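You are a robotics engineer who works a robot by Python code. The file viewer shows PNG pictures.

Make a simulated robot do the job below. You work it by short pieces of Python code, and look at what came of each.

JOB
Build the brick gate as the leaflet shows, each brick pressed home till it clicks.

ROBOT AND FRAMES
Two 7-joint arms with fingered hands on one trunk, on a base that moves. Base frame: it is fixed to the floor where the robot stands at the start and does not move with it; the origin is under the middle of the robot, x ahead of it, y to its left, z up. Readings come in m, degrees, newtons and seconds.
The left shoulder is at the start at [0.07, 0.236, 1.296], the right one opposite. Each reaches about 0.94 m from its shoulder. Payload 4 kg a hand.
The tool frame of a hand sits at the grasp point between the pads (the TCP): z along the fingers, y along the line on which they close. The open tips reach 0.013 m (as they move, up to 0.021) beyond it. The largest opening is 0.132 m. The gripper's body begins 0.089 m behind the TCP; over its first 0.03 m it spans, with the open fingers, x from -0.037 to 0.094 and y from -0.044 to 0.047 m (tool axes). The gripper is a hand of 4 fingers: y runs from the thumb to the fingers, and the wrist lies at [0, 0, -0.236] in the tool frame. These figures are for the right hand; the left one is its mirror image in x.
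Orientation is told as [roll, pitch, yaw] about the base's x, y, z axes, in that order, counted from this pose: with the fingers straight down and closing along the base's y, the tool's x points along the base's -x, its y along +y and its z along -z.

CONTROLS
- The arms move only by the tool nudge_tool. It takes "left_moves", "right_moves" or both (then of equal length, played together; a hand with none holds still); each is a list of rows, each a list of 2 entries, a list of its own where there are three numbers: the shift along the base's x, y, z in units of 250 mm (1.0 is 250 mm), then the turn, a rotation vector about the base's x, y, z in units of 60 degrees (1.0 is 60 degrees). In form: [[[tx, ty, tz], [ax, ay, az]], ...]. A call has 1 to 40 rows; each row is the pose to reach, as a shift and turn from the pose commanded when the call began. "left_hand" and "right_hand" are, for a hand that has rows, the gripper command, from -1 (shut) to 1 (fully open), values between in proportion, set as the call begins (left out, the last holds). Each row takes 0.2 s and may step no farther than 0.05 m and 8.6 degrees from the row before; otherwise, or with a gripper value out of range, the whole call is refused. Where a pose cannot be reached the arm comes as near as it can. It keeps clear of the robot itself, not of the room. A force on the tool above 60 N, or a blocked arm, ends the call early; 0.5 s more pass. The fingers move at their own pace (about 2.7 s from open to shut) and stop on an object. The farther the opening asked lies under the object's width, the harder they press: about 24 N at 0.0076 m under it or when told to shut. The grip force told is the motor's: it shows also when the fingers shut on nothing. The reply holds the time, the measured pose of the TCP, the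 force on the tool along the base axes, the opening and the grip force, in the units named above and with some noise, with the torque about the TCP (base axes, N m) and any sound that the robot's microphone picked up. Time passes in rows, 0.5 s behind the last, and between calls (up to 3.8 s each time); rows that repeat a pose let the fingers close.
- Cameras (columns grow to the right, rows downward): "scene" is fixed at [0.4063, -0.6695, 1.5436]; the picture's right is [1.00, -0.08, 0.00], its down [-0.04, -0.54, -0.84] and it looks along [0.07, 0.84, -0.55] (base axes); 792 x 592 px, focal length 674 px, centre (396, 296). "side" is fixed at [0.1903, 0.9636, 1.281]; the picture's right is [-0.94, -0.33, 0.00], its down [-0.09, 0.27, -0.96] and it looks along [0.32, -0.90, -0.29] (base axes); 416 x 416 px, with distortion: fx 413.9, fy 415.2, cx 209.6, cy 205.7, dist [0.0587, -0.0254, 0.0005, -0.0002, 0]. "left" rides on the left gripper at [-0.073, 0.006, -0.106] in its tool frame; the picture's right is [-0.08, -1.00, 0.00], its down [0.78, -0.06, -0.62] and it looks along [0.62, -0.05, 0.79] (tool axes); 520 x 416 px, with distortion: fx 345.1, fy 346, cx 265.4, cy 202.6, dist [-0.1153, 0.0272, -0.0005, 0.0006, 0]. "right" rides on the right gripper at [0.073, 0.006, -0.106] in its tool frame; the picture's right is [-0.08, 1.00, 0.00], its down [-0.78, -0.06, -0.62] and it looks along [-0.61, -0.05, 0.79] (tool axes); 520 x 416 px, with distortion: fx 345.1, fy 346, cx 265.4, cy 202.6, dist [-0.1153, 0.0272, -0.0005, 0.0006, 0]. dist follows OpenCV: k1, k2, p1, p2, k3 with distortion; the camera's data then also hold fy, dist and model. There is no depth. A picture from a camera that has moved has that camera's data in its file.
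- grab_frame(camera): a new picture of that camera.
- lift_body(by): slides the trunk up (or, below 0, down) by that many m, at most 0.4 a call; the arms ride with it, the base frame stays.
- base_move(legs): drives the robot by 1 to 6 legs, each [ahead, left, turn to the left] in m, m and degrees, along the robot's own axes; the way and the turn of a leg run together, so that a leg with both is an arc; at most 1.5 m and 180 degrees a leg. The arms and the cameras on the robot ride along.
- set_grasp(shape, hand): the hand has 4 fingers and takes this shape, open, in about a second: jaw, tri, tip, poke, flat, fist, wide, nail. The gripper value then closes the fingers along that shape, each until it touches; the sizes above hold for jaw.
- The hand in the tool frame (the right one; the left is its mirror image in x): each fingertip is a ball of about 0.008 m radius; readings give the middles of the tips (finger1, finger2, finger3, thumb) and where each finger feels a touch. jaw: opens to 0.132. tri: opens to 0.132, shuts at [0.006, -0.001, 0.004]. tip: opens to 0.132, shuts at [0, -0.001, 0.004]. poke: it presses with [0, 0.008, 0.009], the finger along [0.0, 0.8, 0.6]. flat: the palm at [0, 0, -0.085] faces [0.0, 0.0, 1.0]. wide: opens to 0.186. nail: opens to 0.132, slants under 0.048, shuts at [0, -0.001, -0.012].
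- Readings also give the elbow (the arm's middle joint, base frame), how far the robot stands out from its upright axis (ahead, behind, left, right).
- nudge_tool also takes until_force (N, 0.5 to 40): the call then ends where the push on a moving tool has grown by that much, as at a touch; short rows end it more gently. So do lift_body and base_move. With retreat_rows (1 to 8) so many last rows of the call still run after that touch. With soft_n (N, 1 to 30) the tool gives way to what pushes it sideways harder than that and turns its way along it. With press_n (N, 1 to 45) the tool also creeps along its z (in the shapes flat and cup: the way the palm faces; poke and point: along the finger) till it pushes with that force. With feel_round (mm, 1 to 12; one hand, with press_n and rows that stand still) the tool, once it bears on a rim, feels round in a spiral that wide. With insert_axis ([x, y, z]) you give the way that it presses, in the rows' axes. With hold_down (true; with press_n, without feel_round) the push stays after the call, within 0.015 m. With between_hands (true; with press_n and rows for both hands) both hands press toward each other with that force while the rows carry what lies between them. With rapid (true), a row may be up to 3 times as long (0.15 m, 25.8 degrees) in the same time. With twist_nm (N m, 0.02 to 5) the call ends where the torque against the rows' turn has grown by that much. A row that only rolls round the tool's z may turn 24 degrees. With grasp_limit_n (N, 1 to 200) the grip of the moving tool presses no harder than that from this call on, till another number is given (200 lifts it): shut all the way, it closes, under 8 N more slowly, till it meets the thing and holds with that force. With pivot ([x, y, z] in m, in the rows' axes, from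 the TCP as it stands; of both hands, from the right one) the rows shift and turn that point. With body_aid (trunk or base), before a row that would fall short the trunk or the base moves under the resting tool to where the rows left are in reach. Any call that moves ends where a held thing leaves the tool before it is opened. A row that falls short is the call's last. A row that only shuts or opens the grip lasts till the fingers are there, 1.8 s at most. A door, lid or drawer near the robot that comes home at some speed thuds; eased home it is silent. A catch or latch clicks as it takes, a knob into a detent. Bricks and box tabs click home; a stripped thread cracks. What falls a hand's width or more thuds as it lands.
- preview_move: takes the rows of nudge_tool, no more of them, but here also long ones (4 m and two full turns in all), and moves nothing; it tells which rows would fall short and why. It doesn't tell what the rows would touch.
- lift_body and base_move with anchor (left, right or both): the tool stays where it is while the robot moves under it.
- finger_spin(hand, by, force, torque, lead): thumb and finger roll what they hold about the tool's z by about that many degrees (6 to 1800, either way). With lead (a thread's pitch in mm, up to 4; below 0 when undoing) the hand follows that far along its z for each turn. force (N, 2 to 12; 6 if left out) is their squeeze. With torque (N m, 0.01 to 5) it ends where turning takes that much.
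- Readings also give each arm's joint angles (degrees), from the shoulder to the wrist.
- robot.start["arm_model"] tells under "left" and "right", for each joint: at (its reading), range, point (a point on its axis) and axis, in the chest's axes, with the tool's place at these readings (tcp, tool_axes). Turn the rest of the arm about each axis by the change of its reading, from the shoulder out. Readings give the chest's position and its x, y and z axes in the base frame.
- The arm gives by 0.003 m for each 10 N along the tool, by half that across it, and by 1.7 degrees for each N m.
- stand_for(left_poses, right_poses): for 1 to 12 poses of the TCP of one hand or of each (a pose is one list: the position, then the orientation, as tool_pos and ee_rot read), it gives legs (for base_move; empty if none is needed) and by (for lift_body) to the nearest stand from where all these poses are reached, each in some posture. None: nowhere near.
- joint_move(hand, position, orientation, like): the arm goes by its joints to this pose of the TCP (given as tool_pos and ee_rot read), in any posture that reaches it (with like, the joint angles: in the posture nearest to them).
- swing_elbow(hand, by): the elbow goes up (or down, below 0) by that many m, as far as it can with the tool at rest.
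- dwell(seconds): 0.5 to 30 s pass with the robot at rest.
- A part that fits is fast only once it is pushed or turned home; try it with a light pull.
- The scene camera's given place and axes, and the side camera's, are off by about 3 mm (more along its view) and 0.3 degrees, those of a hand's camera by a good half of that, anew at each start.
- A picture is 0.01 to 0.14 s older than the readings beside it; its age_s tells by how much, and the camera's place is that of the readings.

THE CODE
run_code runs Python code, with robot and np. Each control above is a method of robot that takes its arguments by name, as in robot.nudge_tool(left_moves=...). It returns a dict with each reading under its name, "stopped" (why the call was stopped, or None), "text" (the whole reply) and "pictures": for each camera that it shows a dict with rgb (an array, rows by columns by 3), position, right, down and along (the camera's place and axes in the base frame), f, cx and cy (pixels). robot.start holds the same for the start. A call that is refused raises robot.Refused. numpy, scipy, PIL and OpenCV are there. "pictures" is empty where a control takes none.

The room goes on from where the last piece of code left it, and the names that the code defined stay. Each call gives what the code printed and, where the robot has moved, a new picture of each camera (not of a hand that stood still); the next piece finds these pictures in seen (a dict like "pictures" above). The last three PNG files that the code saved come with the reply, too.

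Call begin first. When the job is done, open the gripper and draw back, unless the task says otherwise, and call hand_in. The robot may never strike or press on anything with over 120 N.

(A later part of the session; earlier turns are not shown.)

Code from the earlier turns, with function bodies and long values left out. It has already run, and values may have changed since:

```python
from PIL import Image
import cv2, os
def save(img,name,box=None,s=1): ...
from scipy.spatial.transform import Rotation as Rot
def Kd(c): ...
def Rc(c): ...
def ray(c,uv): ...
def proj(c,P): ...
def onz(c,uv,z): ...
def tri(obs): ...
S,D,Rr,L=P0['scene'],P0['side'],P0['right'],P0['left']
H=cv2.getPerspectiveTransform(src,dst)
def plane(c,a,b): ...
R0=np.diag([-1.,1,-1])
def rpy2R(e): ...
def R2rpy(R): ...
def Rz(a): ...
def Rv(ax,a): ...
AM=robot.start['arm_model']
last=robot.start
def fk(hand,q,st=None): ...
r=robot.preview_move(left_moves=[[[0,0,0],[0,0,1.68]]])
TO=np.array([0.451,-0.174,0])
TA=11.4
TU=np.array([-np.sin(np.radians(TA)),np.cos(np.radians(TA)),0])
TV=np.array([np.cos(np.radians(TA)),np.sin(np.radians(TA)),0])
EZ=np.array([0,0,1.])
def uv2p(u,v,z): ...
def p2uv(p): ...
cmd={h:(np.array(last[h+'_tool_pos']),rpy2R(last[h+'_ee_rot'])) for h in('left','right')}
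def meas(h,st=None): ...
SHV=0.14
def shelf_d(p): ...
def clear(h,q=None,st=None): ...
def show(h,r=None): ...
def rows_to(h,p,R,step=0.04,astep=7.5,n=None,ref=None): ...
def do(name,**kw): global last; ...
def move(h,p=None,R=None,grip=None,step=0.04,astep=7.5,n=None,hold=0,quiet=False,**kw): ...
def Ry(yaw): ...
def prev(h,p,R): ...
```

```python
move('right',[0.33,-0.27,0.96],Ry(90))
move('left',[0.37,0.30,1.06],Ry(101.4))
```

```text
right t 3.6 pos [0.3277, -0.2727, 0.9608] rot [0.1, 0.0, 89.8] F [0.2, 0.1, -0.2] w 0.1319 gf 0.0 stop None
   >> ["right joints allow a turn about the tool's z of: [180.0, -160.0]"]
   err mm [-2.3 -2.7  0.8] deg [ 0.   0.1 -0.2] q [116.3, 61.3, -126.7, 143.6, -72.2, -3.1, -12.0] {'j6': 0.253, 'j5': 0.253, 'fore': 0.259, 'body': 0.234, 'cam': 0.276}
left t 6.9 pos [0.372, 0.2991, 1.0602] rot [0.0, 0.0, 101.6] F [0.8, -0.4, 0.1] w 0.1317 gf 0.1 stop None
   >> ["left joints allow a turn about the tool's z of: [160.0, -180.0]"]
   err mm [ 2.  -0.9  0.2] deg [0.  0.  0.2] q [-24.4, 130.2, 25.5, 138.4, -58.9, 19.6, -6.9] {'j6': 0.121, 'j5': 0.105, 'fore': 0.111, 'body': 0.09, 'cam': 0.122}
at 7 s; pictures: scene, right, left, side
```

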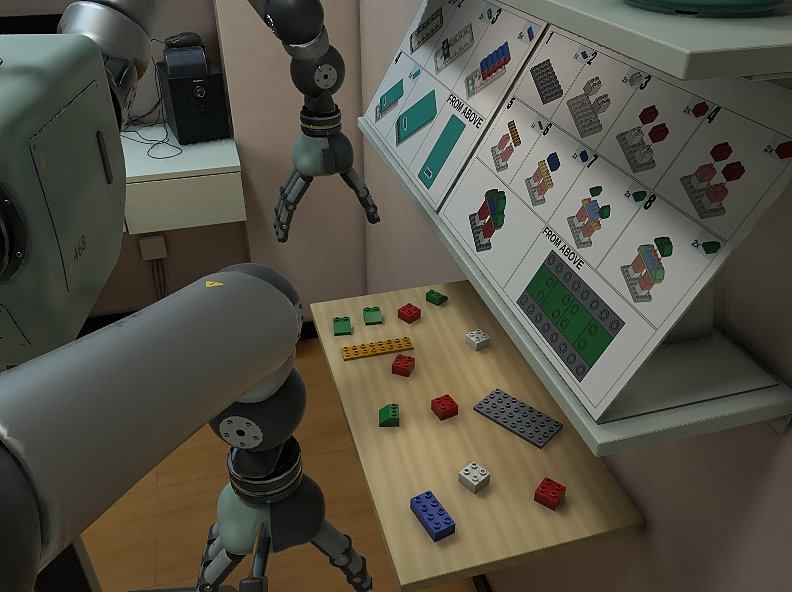

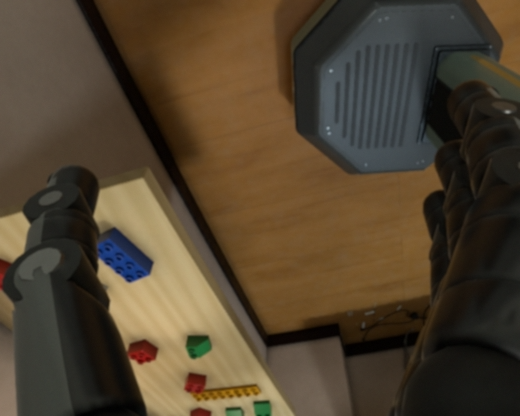

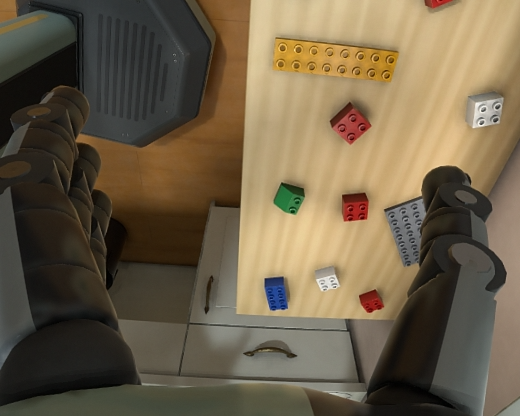

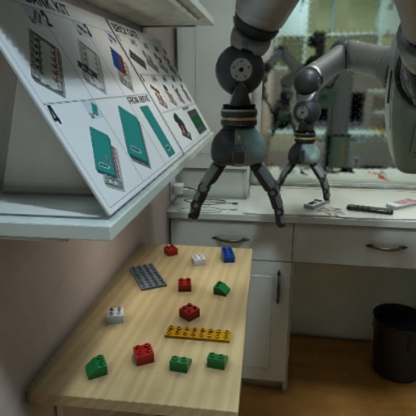

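```python
def grab(cam,n=1):
    ims=[]
    for i in range(n):
        r=robot.grab_frame(camera=cam); c=dict(r['pictures'][cam]); ims.append(c['rgb'].astype(np.float32))
    c['rgb']=np.clip(np.mean(ims,0)+0.5,0,255).astype(np.uint8); c['n']=n
    return c
S1=grab('scene',6)
H2=np.diag([2,2,1.])@H
w=cv2.warpPerspective(S1['rgb'],H2,(3000,2300),flags=cv2.INTER_CUBIC)
w=np.clip(255*(w/255.)**0.75*1.15,0,255).astype(np.uint8)
save(w,'a.png',(720,120,2900,840),0.75)
save(w,'b.png',(40,840,2900,1540),0.55)
r=do('set_grasp',shape='tri',hand='left');print(r['left_fingertips'],r['left_gripper_width'])
for g in (0,-0.5):
    r=move('left',grip=g,hold=6,quiet=True);print(g,r['left_fingertips'],r['left_gripper_width'])
```

```text
[[-0.0223, 0.0737, 0.0049], [0.0, 0.0732, 0.0052], [0.0232, 0.0993, -0.0091], [0.0001, -0.0755, 0.0026]] 0.1318
0 [[-0.023, 0.0395, 0.0044], [0.0001, 0.0404, 0.0049], [0.0233, 0.0996, -0.0105], [0.0001, -0.0437, 0.0034]] 0.0658
-0.5 [[-0.0237, 0.0243, 0.0056], [-0.0002, 0.0241, 0.0048], [0.0224, 0.1022, -0.0122], [-0.0001, -0.0248, 0.0026]] 0.0324
at 14 s; pictures: scene, left, side, a.png, b.png
```

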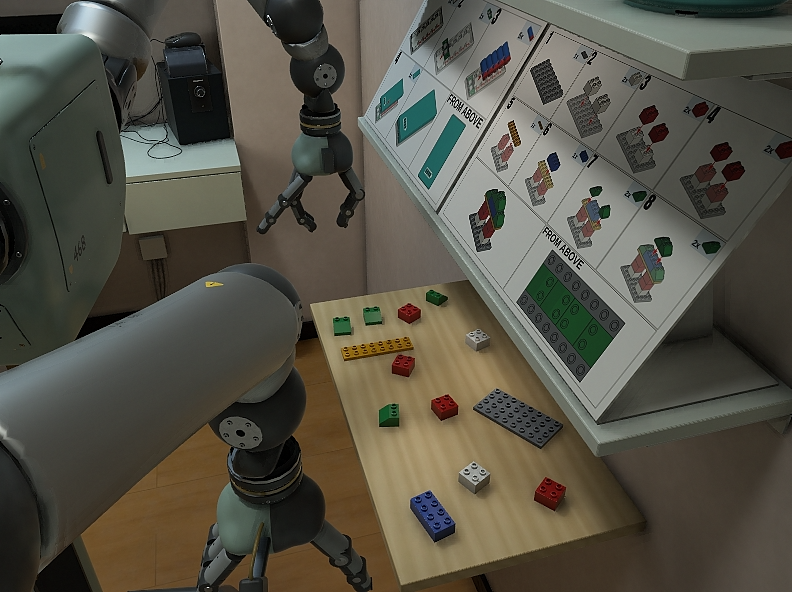

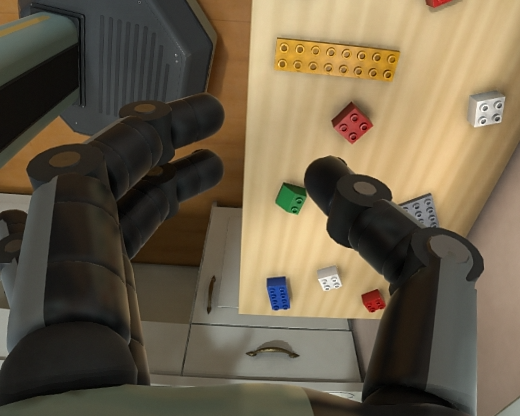

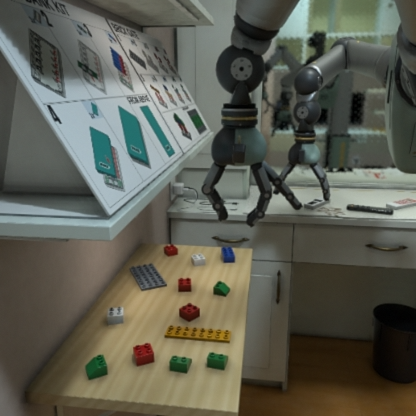

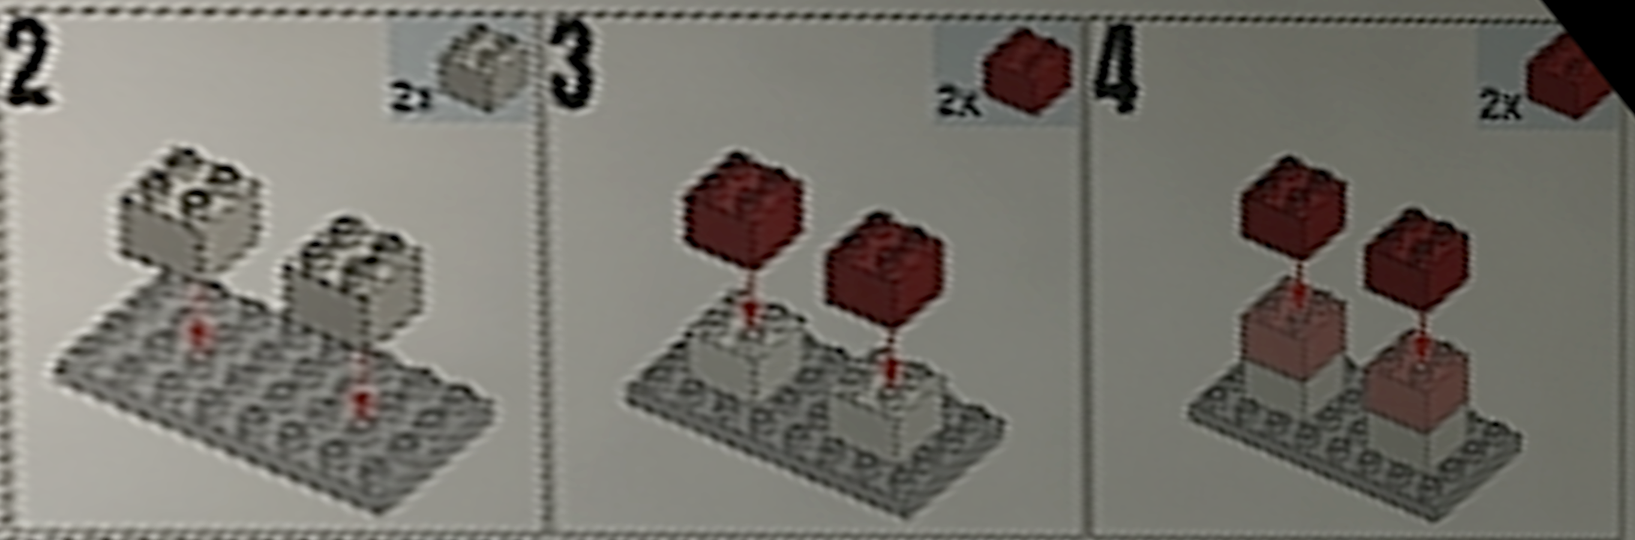

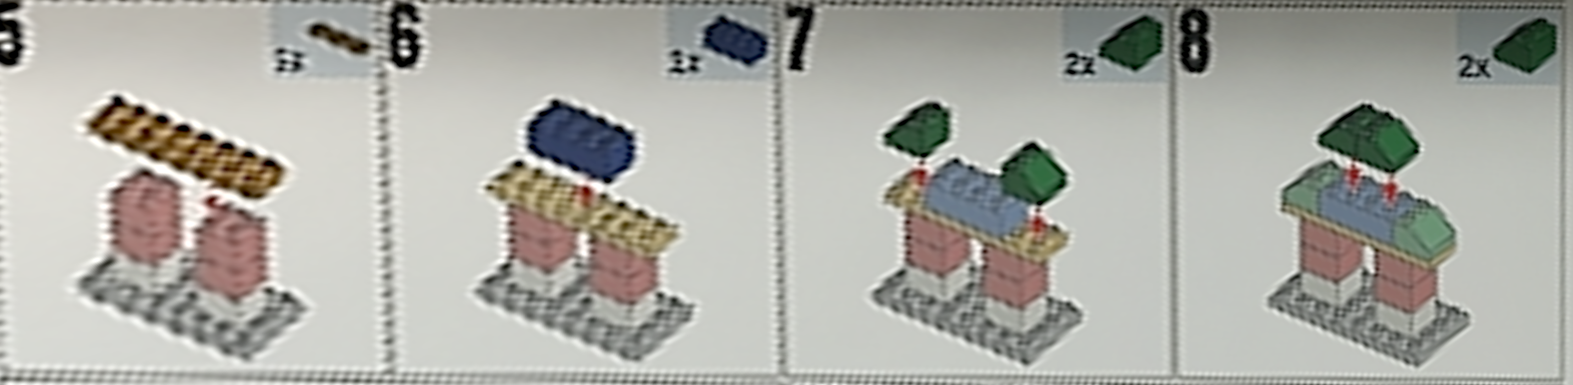

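```python
print('shelf left corner top',tri([(S,(359,118)),(D,(110,226))]))
print('shelf left corner bot',tri([(S,(360,125)),(D,(110,240))]))
for i in range(5):
    r=do('dwell',seconds=0.5);print(r['left_tool_pos'],r['left_ee_rot'],r['chest position'],r['robot x, y, heading'],r['left_force'])
for i in range(3):
    c=grab('left');print(c['position'],c['along'],c['right'])
print(cmd['left'][0])
r=do('set_grasp',shape='nail',hand='left');print(r['left_fingertips'],r['left_gripper_width'])
for g in (0,-0.35,-0.55):
    r=move('left',grip=g,hold=6,quiet=True);print(g,r['left_fingertips'],r['left_gripper_width'])
cn=grab('left');cs=grab('side')
r=do('set_grasp',shape='tip',hand='left');print(r['left_fingertips'],r['left_gripper_width'])
for g in (0,-0.5):
    r=move('left',grip=g,hold=6,quiet=True);print(g,r['left_fingertips'],r['left_gripper_width'])
save(cn['rgb'],'a.png',s=1.5);save(cs['rgb'],'b.png',(160,100,320,240),5)
save(grab('scene')['rgb'],'c.png',(230,90,470,290),4)
```

```text
shelf left corner top (array([0.4368, 0.5916, 1.1287]), [array([ 0., -0.]), array([0.1, 0. ])])
shelf left corner bot (array([0.4376, 0.5937, 1.1136]), [array([-0.4,  0.4]), array([-0.7, -0.5])])
[0.3692, 0.2982, 1.0615] [0.0, -0.1, 101.3] [0.0036, -0.0002, 1.2956] [0.0014, 0.0011, 0.1] [0.2, 0.0, 0.4]
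[0.3692, 0.2982, 1.0615] [0.0, -0.1, 101.3] [0.0036, -0.0002, 1.2956] [0.0014, 0.0011, 0.1] [0.1, -0.1, -0.3]
[0.3692, 0.2982, 1.0615] [0.0, -0.1, 101.3] [0.0036, -0.0002, 1.2956] [0.0014, 0.0011, 0.1] [-0.1, 0.1, 0.3]
[0.3692, 0.2982, 1.0615] [0.0, -0.1, 101.3] [0.0036, -0.0002, 1.2956] [0.0014, 0.0011, 0.1] [0.7, 0.1, -0.2]
[0.3692, 0.2982, 1.0615] [0.0, -0.1, 101.3] [0.0036, -0.0002, 1.2956] [0.0014, 0.0011, 0.1] [0.1, -0.2, 0.4]
[0.3501 0.3682 1.1675] [ 0.1659 -0.5923 -0.7884] [ 0.962   0.273  -0.0026]
[0.3501 0.3682 1.1675] [ 0.1659 -0.5923 -0.7884] [ 0.962   0.273  -0.0026]
[0.3501 0.3682 1.1675] [ 0.1659 -0.5923 -0.7884] [ 0.962   0.273  -0.0026]
[0.37 0.3  1.06]
[[-0.0229, 0.0941, -0.0064], [0.0, 0.0727, 0.0054], [0.0224, 0.1022, -0.0122], [0.0006, -0.0732, 0.0052]] 0.1319
0 [[-0.0238, 0.1011, -0.0108], [0.0003, 0.0411, 0.0011], [0.0236, 0.1007, -0.0116], [0.0004, -0.0412, 0.0]] 0.0658
-0.35 [[-0.0232, 0.0986, -0.0085], [-0.0001, 0.0288, -0.011], [0.0232, 0.0993, -0.0095], [0.0003, -0.0313, -0.0122]] 0.0412
-0.55 [[-0.0234, 0.1023, -0.0119], [-0.0002, 0.0219, -0.0115], [0.0227, 0.1019, -0.0121], [0.0004, -0.0253, -0.012]] 0.0283
[[-0.0234, 0.1023, -0.0119], [0.0, 0.0702, 0.0056], [0.0227, 0.1019, -0.0121], [-0.0004, -0.0707, 0.0047]] 0.1237
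0 [[-0.0223, 0.1009, -0.0111], [-0.0006, 0.0398, 0.0047], [0.0229, 0.1032, -0.012], [-0.0008, -0.0437, 0.0041]] 0.0659
-0.5 [[-0.0225, 0.1019, -0.0115], [0.0004, 0.0253, 0.0046], [0.0231, 0.1024, -0.0125], [-0.0002, -0.0243, 0.0026]] 0.0327
at 32 s; pictures: scene, side, a.png, b.png, c.png
```

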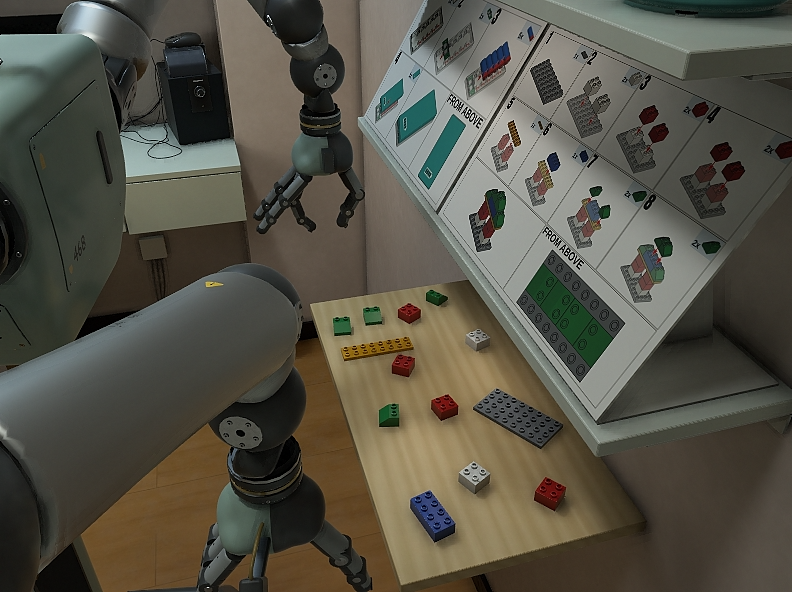

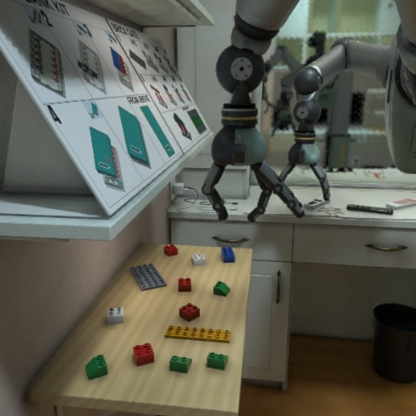

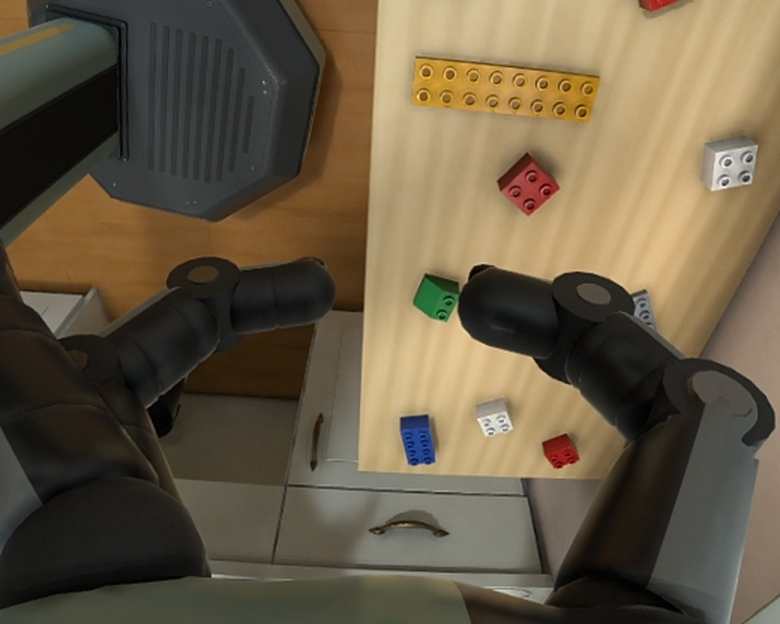

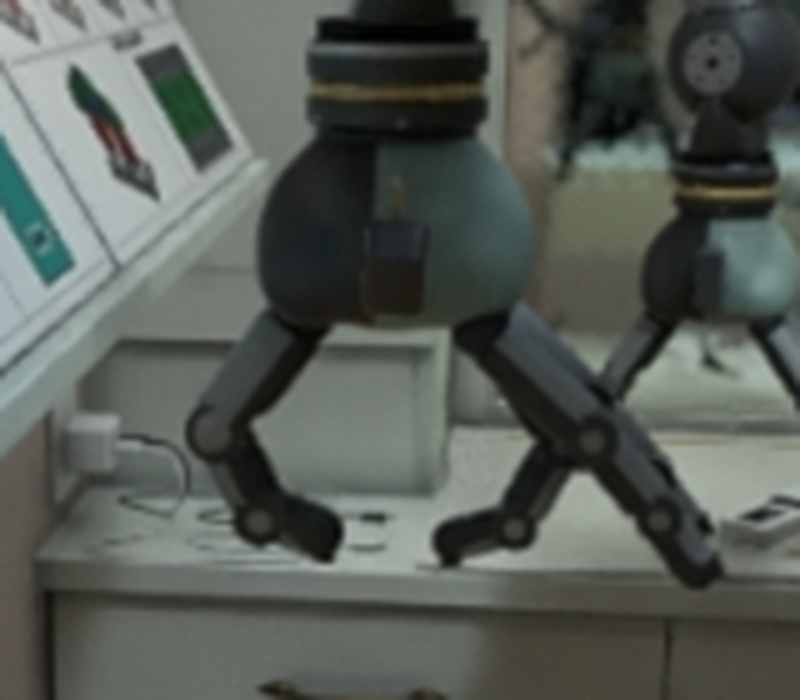

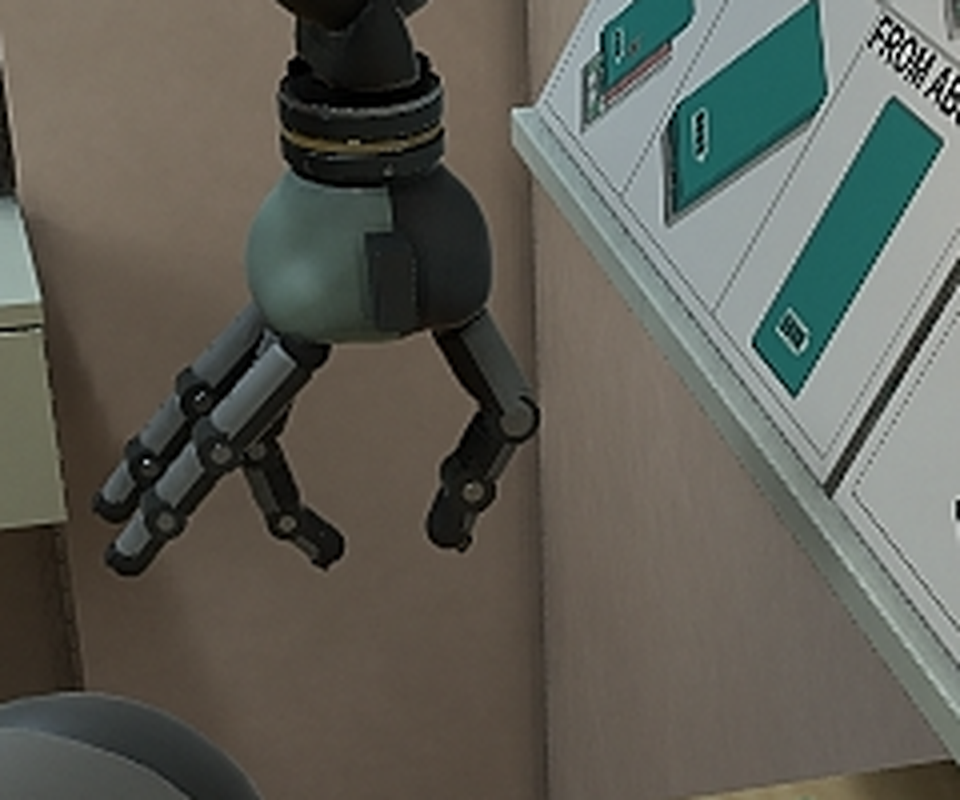

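```python
SHV=0.134
def shelf_d(p):
    u,v,z=p2uv(p)
    poly=np.float32([[SHV,1.111],[SHV,1.135],[SHV+0.15,1.39],[SHV,1.39],[SHV,1.45],[0.5,1.45],[0.5,1.111]])
    return -cv2.pointPolygonTest(poly*1000,(float(v*1000),float(z*1000)),True)/1000
do('set_grasp',shape='jaw',hand='left')
views=[]
def look(n=3,wait=1.0,cam='left'):
    if wait: do('dwell',seconds=wait)
    c=grab(cam,n); c['tool']=meas(cam) if cam in('left','right') else None
    return c
move('left',uv2p(0.50,0.04,0.93),Ry(101.4),grip=1)
views.append(look())
move('left',uv2p(0.50,0.05,0.93),Ry(170))
views.append(look())
save(views[0]['rgb'],'a.png',s=2);save(views[1]['rgb'],'b.png',s=2)
show('left')
```

```text
left t 35.3 pos [0.392, 0.3226, 0.9286] rot [0.0, -0.1, 101.4] F [0.2, 0.9, -0.6] w 0.1321 gf 0.0 stop None
   >> ["left joints allow a turn about the tool's z of: [160.0, -190.0]"]
   err mm [ 0.6 -1.4 -1.4] deg [0.1 0.  0. ] q [-46.9, 130.7, 20.4, 129.2, -47.8, 1.5, -14.9] {'j6': 0.06, 'j5': 0.091, 'fore': 0.096, 'body': 0.049, 'cam': 0.096}
left t 39.4 pos [0.4021, 0.325, 0.9296] rot [0.2, -0.1, 170.0] F [0.2, -0.5, -0.5] w 0.1321 gf 0.0 stop None
   >> ["left joints allow a turn about the tool's z of: [230.0, -120.0]"]
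   err mm [ 0.9 -1.  -0.4] deg [-0.2  0.1  0. ] q [-50.6, 127.2, 26.5, 126.8, -52.7, 1.7, 51.5] {'j6': 0.05, 'j5': 0.082, 'fore': 0.093, 'body': 0.038, 'cam': 0.151}
left t 40.4 pos [0.4017, 0.3252, 0.9299] rot [0.2, -0.1, 169.9] F [0.3, -0.2, -0.1] w 0.1321 gf 0.0 stop None
at 40 s; pictures: scene, left, side, a.png, b.png
```

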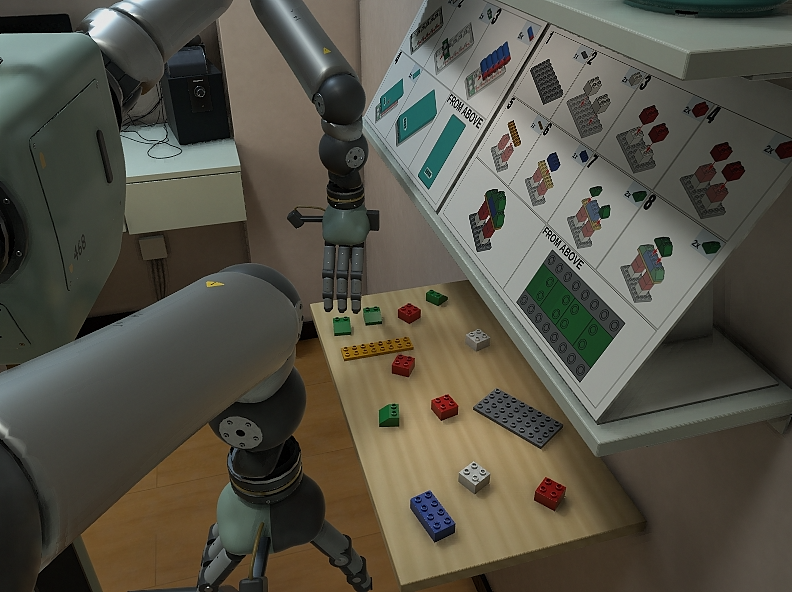

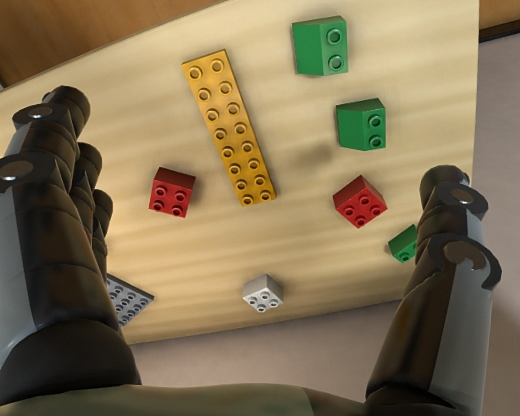

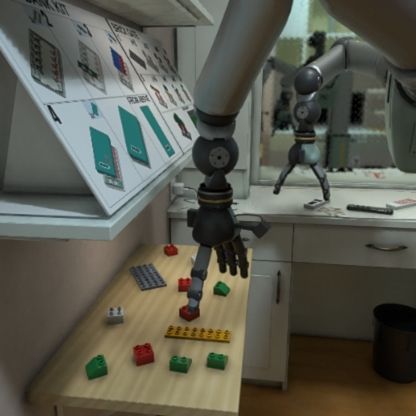

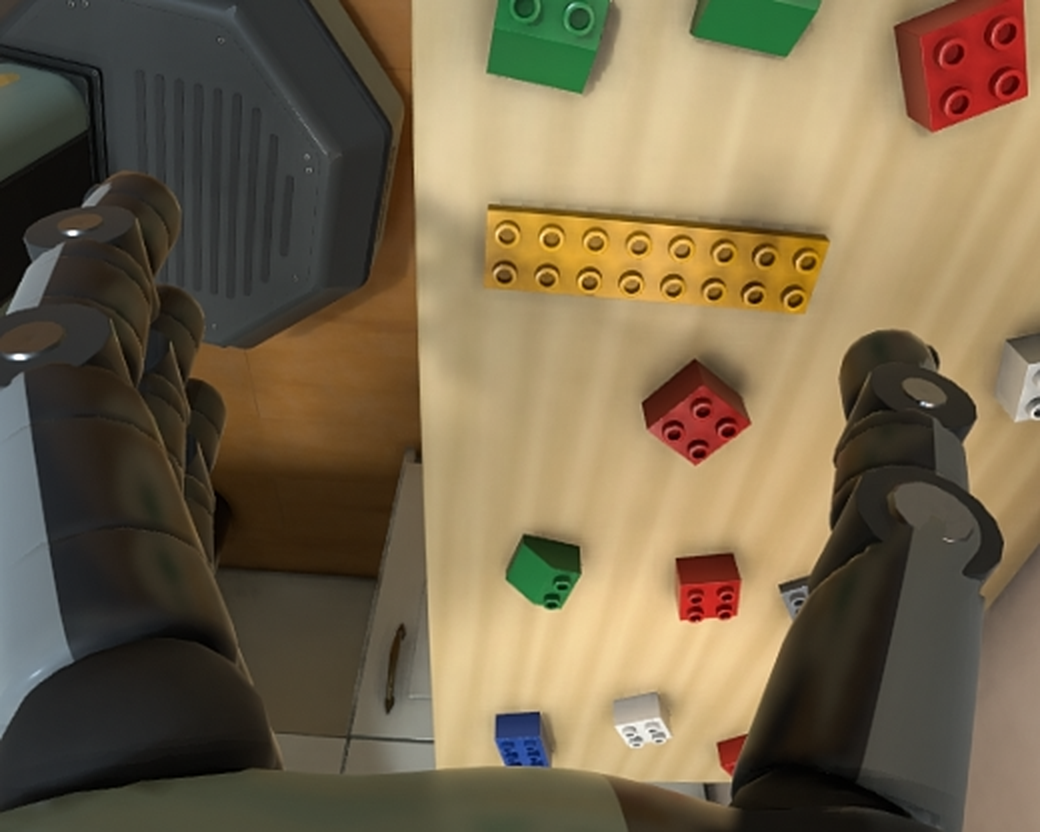

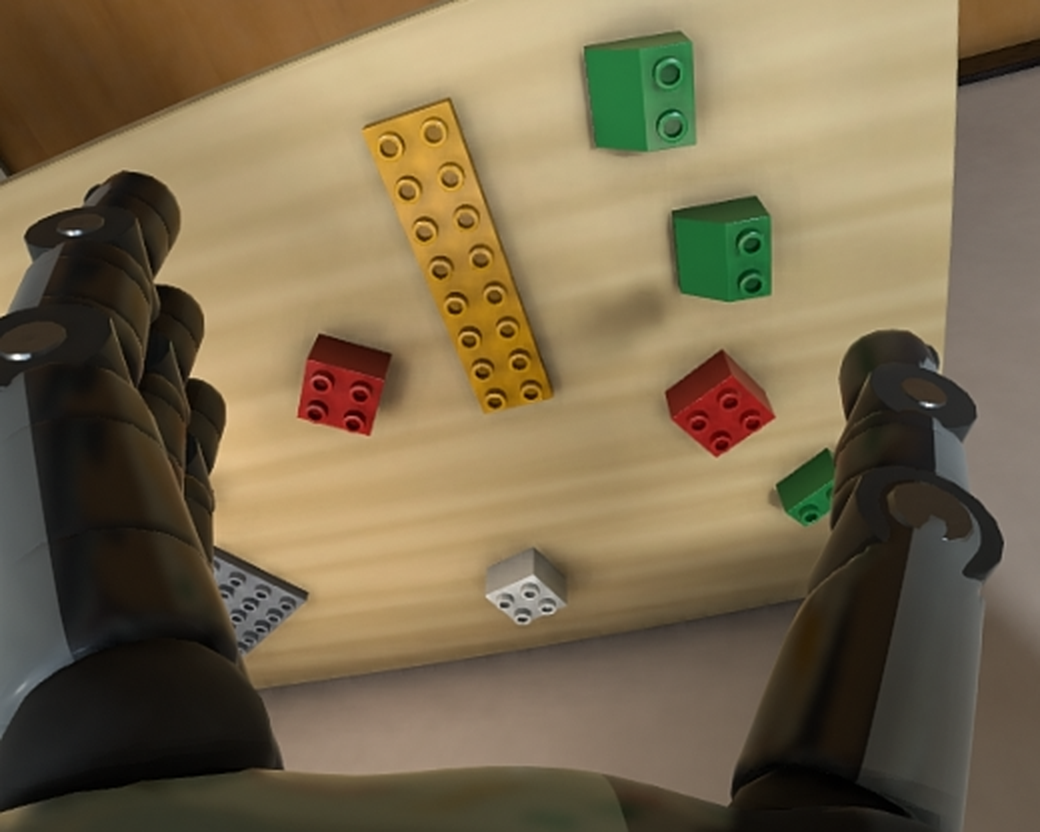

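```python
from scipy.optimize import least_squares, minimize
from scipy.ndimage import map_coordinates, gaussian_filter
DIM=dict(p=0.016,cl=0.0002,hb=0.0192,hp=0.0064,sr=0.0047,si=0.0032,sh=0.0036,lip=0.0034)
KINDS={'b22':(2,2,'b'),'b24':(4,2,'b'),'p28':(8,2,'p'),'p48':(8,4,'p'),'sl':(2,2,'s')}
def model(kind,D_=None):
    d=D_ or DIM; nx,ny,t=KINDS[kind]; p=d['p']
    a=nx*p/2-d['cl']/2;b=ny*p/2-d['cl']/2;h=d['hp'] if t=='p' else d['hb']
    prof=[(-a,0),(a,0),(a,h),(-a,h)] if t!='s' else [(-a,0),(a,0),(a,d['lip']),(0,h),(-a,h)]
    n=len(prof); faces=[]
    for i in range(n):
        (x0,z0),(x1,z1)=prof[i],prof[(i+1)%n]
        nn=np.array([z1-z0,0,-(x1-x0)]);nn/=np.linalg.norm(nn);faces.append((nn,nn@[x0,0,z0]))
    faces+=[(np.array([0,1.,0]),b),(np.array([0,-1.,0]),b)]
    edges=[]
    for i in range(n):
        (x0,z0),(x1,z1)=prof[i],prof[(i+1)%n]
        edges.append(([x0,b,z0],[x1,b,z1],i,n));edges.append(([x0,-b,z0],[x1,-b,z1],i,n+1))
        edges.append(([x0,-b,z0],[x0,b,z0],i,(i-1)%n))
    studs=[((i-(nx-1)/2)*p,(j-(ny-1)/2)*p) for i in range(nx if t!='s' else 1) for j in range(ny)]
    return dict(faces=faces,edges=edges,studs=np.array(studs),h=h,a=a,b=b,d=d)
def occl(m,P,o):
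    # P points, o eye, both in the part frame: True where the part hides the point
    V=o-P;Ln=np.linalg.norm(V,axis=1);V=V/Ln[:,None]
    t0=np.full(len(P),0.0004);t1=Ln.copy()
    for nn,dd in m['faces']:
        den=V@nn;num=(dd-0.00005)-P@nn
        with np.errstate(all='ignore'): t=num/den
        t1=np.where(den>0,np.minimum(t1,t),t1);t0=np.where(den<0,np.maximum(t0,t),t0)
    hit=t0<t1
    d=m['d']
    with np.errstate(all='ignore'):
        ta=(m['h']-P[:,2])/V[:,2];tb=(m['h']+d['sh']-0.00005-P[:,2])/V[:,2]
    lo=np.maximum(np.minimum(ta,tb),0.0004);hi=np.maximum(ta,tb)
    for s in m['studs']:
        q=P[:,:2]-s;t=np.clip(-(q*V[:,:2]).sum(1)/((V[:,:2]**2).sum(1)+1e-12),lo,np.maximum(hi,lo))
        hit|=(hi>lo)&(np.linalg.norm(q+V[:,:2]*t[:,None],axis=1)<d['sr']+0.0003)
    return hit
def samples(m,o=None,ds=0.0012,nc=20):
    P=[];T=[];typ=[];vis=[]
    for a,b,f1,f2 in m['edges']:
        a=np.array(a);b=np.array(b);Ln=np.linalg.norm(b-a);k=max(2,int(round(Ln/ds/2)*2)) if 'k' not in m else m['k'][len(typ) and 0]
        k=24 if Ln>0.025 else (12 if Ln>0.01 else 3)
        if Ln>0.05:k=48
        if Ln>0.1:k=80
        t=(np.arange(k)+1.5)/(k+2)
        P.append(a+(b-a)*t[:,None]);T.append(np.tile((b-a)/Ln,(k,1)))
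        typ+=[1 if (a[2]==0 and b[2]==0) else 0]*k
        v=True if o is None else any(m['faces'][f][0]@o>m['faces'][f][1] for f in(f1,f2))
        vis+=[v]*k
    an=np.arange(nc)*2*np.pi/nc;cs=np.c_[np.cos(an),np.sin(an),0*an];tg=np.c_[-np.sin(an),np.cos(an),0*an];d=m['d']
    for s in m['studs']:
        c0=np.array([s[0],s[1],m['h']])
        for r_,z_,ty in((d['sr'],d['sh'],2),(d['si'],d['sh'],3),(d['sr'],0,4)):
            P.append(c0+cs*r_+[0,0,z_]);T.append(tg);typ+=[ty]*nc
            vis+=list((cs@(o-c0))>0.25*np.linalg.norm((o-c0)[:2])) if (ty==4 and o is not None) else [True]*nc
    return np.vstack(P),np.vstack(T),np.array(typ),np.array(vis)
def T_of(x,y,z,yaw,rx=0,ry=0):
    T=np.eye(4);T[:3,:3]=Rz(yaw)@Rot.from_rotvec(np.radians([rx,ry,0])).as_matrix();T[:3,3]=[x,y,z];return T
def app(T,P): return P@T[:3,:3].T+T[:3,3]
def inv(T): return np.linalg.inv(T)
def visible(kind,T,c,others=(),D_=None):
    m=model(kind,D_);o=app(inv(T),np.array(c['position']))
    P,Tg,ty,vis=samples(m,o)
    oc=occl(m,P+np.where((ty==4)[:,None],np.cross(Tg,[0,0,1.])*0.0005,0),o)
    vis&=~(oc&(ty!=2)&(ty!=3))
    Pw=app(T,P)
    for k2,T2 in others:
        Ti=inv(T2);vis&=~occl(model(k2,D_),app(Ti,Pw),app(Ti,np.array(c['position'])))
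    return P,Tg,ty,vis
def overlay(c,items,name,box=None,s=4,pad=18,gain=1.0,others=()):
    uvs=[]
    for i,(k,T) in enumerate(items):
        P,Tg,ty,vis=visible(k,T,c,[it for j,it in enumerate(items) if j!=i]+list(others));uvs.append(proj(c,app(T,P[vis])))
    uv=np.vstack(uvs);Hh,W=c['rgb'].shape[:2]
    if box is None: box=(int(max(0,uv[:,0].min()-pad)),int(max(0,uv[:,1].min()-pad)),int(min(W,uv[:,0].max()+pad)),int(min(Hh,uv[:,1].max()+pad)))
    if s is None: s=min(8,900/max(box[2]-box[0],box[3]-box[1]))
    im=np.array(Image.fromarray(c['rgb']).crop(box).resize((int((box[2]-box[0])*s),int((box[3]-box[1])*s)),Image.BICUBIC))
    if gain!=1: im=(255*(im/255.)**(1/gain)).astype(np.uint8)
    for q in uv: cv2.circle(im,(int(round(((q[0]-box[0]+0.5)*s-0.5)*16)),int(round(((q[1]-box[1]+0.5)*s-0.5)*16))),18,(0,255,255),-1,cv2.LINE_AA,4)
    if name: Image.fromarray(im).save(name)
    return im
v0,v1=views
for n,a,b in (('ystud1',(506,233),(434,130)),('ystud2',(503,273),(390,145)),('ystud15',(805,259),(531,392)),('ystud16',(794,297),(494,401)),
              ('ycorner',(485,286),(363,130)),('ycorner2',(805,314),(485,413))):
    print(n,tri([(v0,np.array(a)/2-0.25),(v1,np.array(b)/2-0.25)]))
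save(v0['rgb'],'a.png',(235,0,520,170),5)
```

```text
ystud1 (array([0.3882, 0.2937, 0.8111]), [array([0.3, 0.4]), array([ 0.2, -0.5])])
ystud2 (array([0.3911, 0.2788, 0.8121]), [array([0.3, 0.5]), array([ 0.3, -0.6])])
ystud15 (array([0.4952, 0.3146, 0.8113]), [array([0.5, 0.8]), array([ 0.3, -0.7])])
ystud16 (array([0.4999, 0.2986, 0.8094]), [array([0.4, 0.6]), array([ 0.3, -0.6])])
ycorner (array([0.3862, 0.2701, 0.8087]), [array([0.3, 0.4]), array([ 0.2, -0.5])])
ycorner2 (array([0.5074, 0.2934, 0.8085]), [array([-0.2, -0.3]), array([-0.1,  0.3])])
at 40 s; pictures: a.png
```

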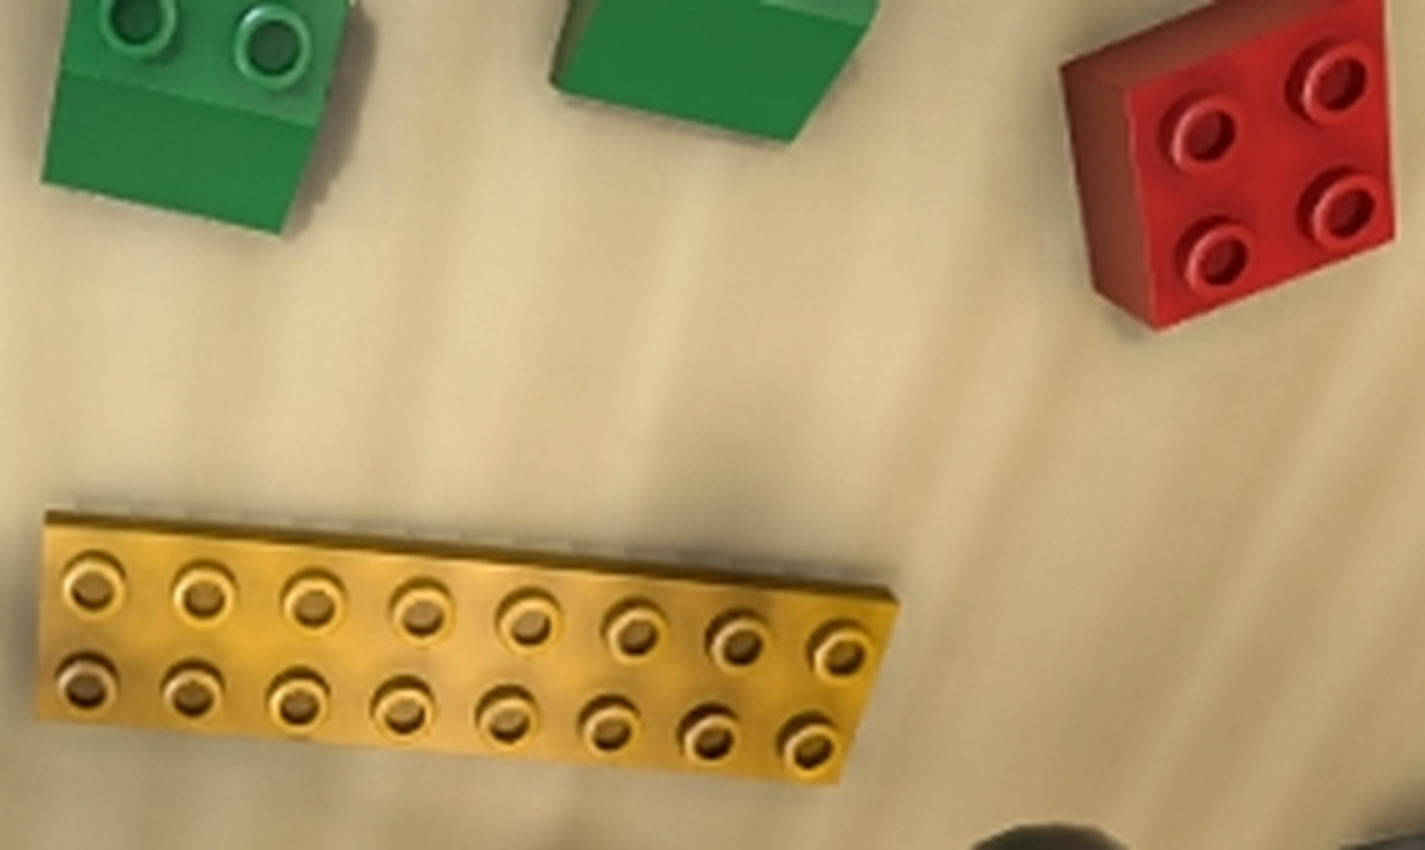

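```python
move('left',uv2p(0.50,0.03,0.95),Ry(191.4),quiet=True);views.append(look())
move('left',uv2p(0.26,0.04,0.93),Ry(191.4));views.append(look())
move('left',uv2p(0.12,0.04,0.93),Ry(191.4));views.append(look())
move('left',uv2p(0.20,0.04,0.92),Ry(140));views.append(look())
move('left',uv2p(0.20,0.045,0.90),Ry(101.4));views.append(look())
save(np.hstack([views[3]['rgb'],views[4]['rgb']]),'a.png',s=1.5);save(np.hstack([views[5]['rgb'],views[2]['rgb']]),'b.png',s=1.5)
```

```text
left t 43.8 pos [0.4175, 0.1682, 0.9384] rot [0.2, -0.1, -168.3] F [-0.5, 0.3, -0.5] w 0.1321 gf 0.0 stop None
   >> ['left hand out of reach, approached as far as the arm can: row 5 (row 5: joint 1, 2 at its end (1 is at the shoulder); short by 0.013 m and 0.0 degrees)', "left joints allow a turn about the tool's z of: [270.0, -70.0]"]
   err mm [-21.3  79.4   8.4] deg [-0.2  0.1  0.3] q [-66.2, 146.9, 51.1, 125.5, -58.2, 2.2, 97.7] {'j6': 0.068, 'j5': 0.101, 'fore': 0.056, 'body': 0.055, 'cam': 0.17}
left t 45.1 pos [0.417, 0.1661, 0.9394] rot [0.5, -0.2, -168.5] F [0.9, -0.3, -0.9] w 0.1321 gf 0.1 stop None
   >> ['left hand out of reach, approached as far as the arm can: row 1 (row 1: joint 1, 2 at its end (1 is at the shoulder); short by 0.034 m and 0.0 degrees)', "left joints allow a turn about the tool's z of: [270.0, -70.0]"]
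   err mm [-49.5 214.6   9.4] deg [-0.5  0.1  0.1] q [-66.1, 146.6, 51.2, 125.5, -57.8, 2.4, 97.5] {'j6': 0.068, 'j5': 0.101, 'fore': 0.057, 'body': 0.055, 'cam': 0.17}
left t 48.0 pos [0.4025, 0.2428, 0.9275] rot [0.6, -0.3, 140.0] F [-0.2, 0.1, -0.2] w 0.1321 gf 0.1 stop None
   >> ["left joints allow a turn about the tool's z of: [210.0, -130.0]"]
   err mm [-48.2 212.8   7.5] deg [-0.3  0.6  0. ] q [-60.7, 136.9, 39.8, 128.2, -54.4, 0.4, 35.6] {'j6': 0.062, 'j5': 0.09, 'fore': 0.079, 'body': 0.052, 'cam': 0.144}
left t 50.5 pos [0.4078, 0.2457, 0.9077] rot [0.6, 0.0, 101.4] F [0.4, 0.2, -0.2] w 0.1321 gf 0.0 stop None
   >> ["left joints allow a turn about the tool's z of: [170.0, -170.0]"]
   err mm [-47.8 214.8   7.7] deg [-0.1  0.6  0. ] q [-61.4, 139.5, 36.3, 126.2, -50.4, -0.4, -3.6] {'j6': 0.051, 'j5': 0.072, 'fore': 0.073, 'body': 0.047, 'cam': 0.109}
at 52 s; pictures: scene, left, side, a.png, b.png
```

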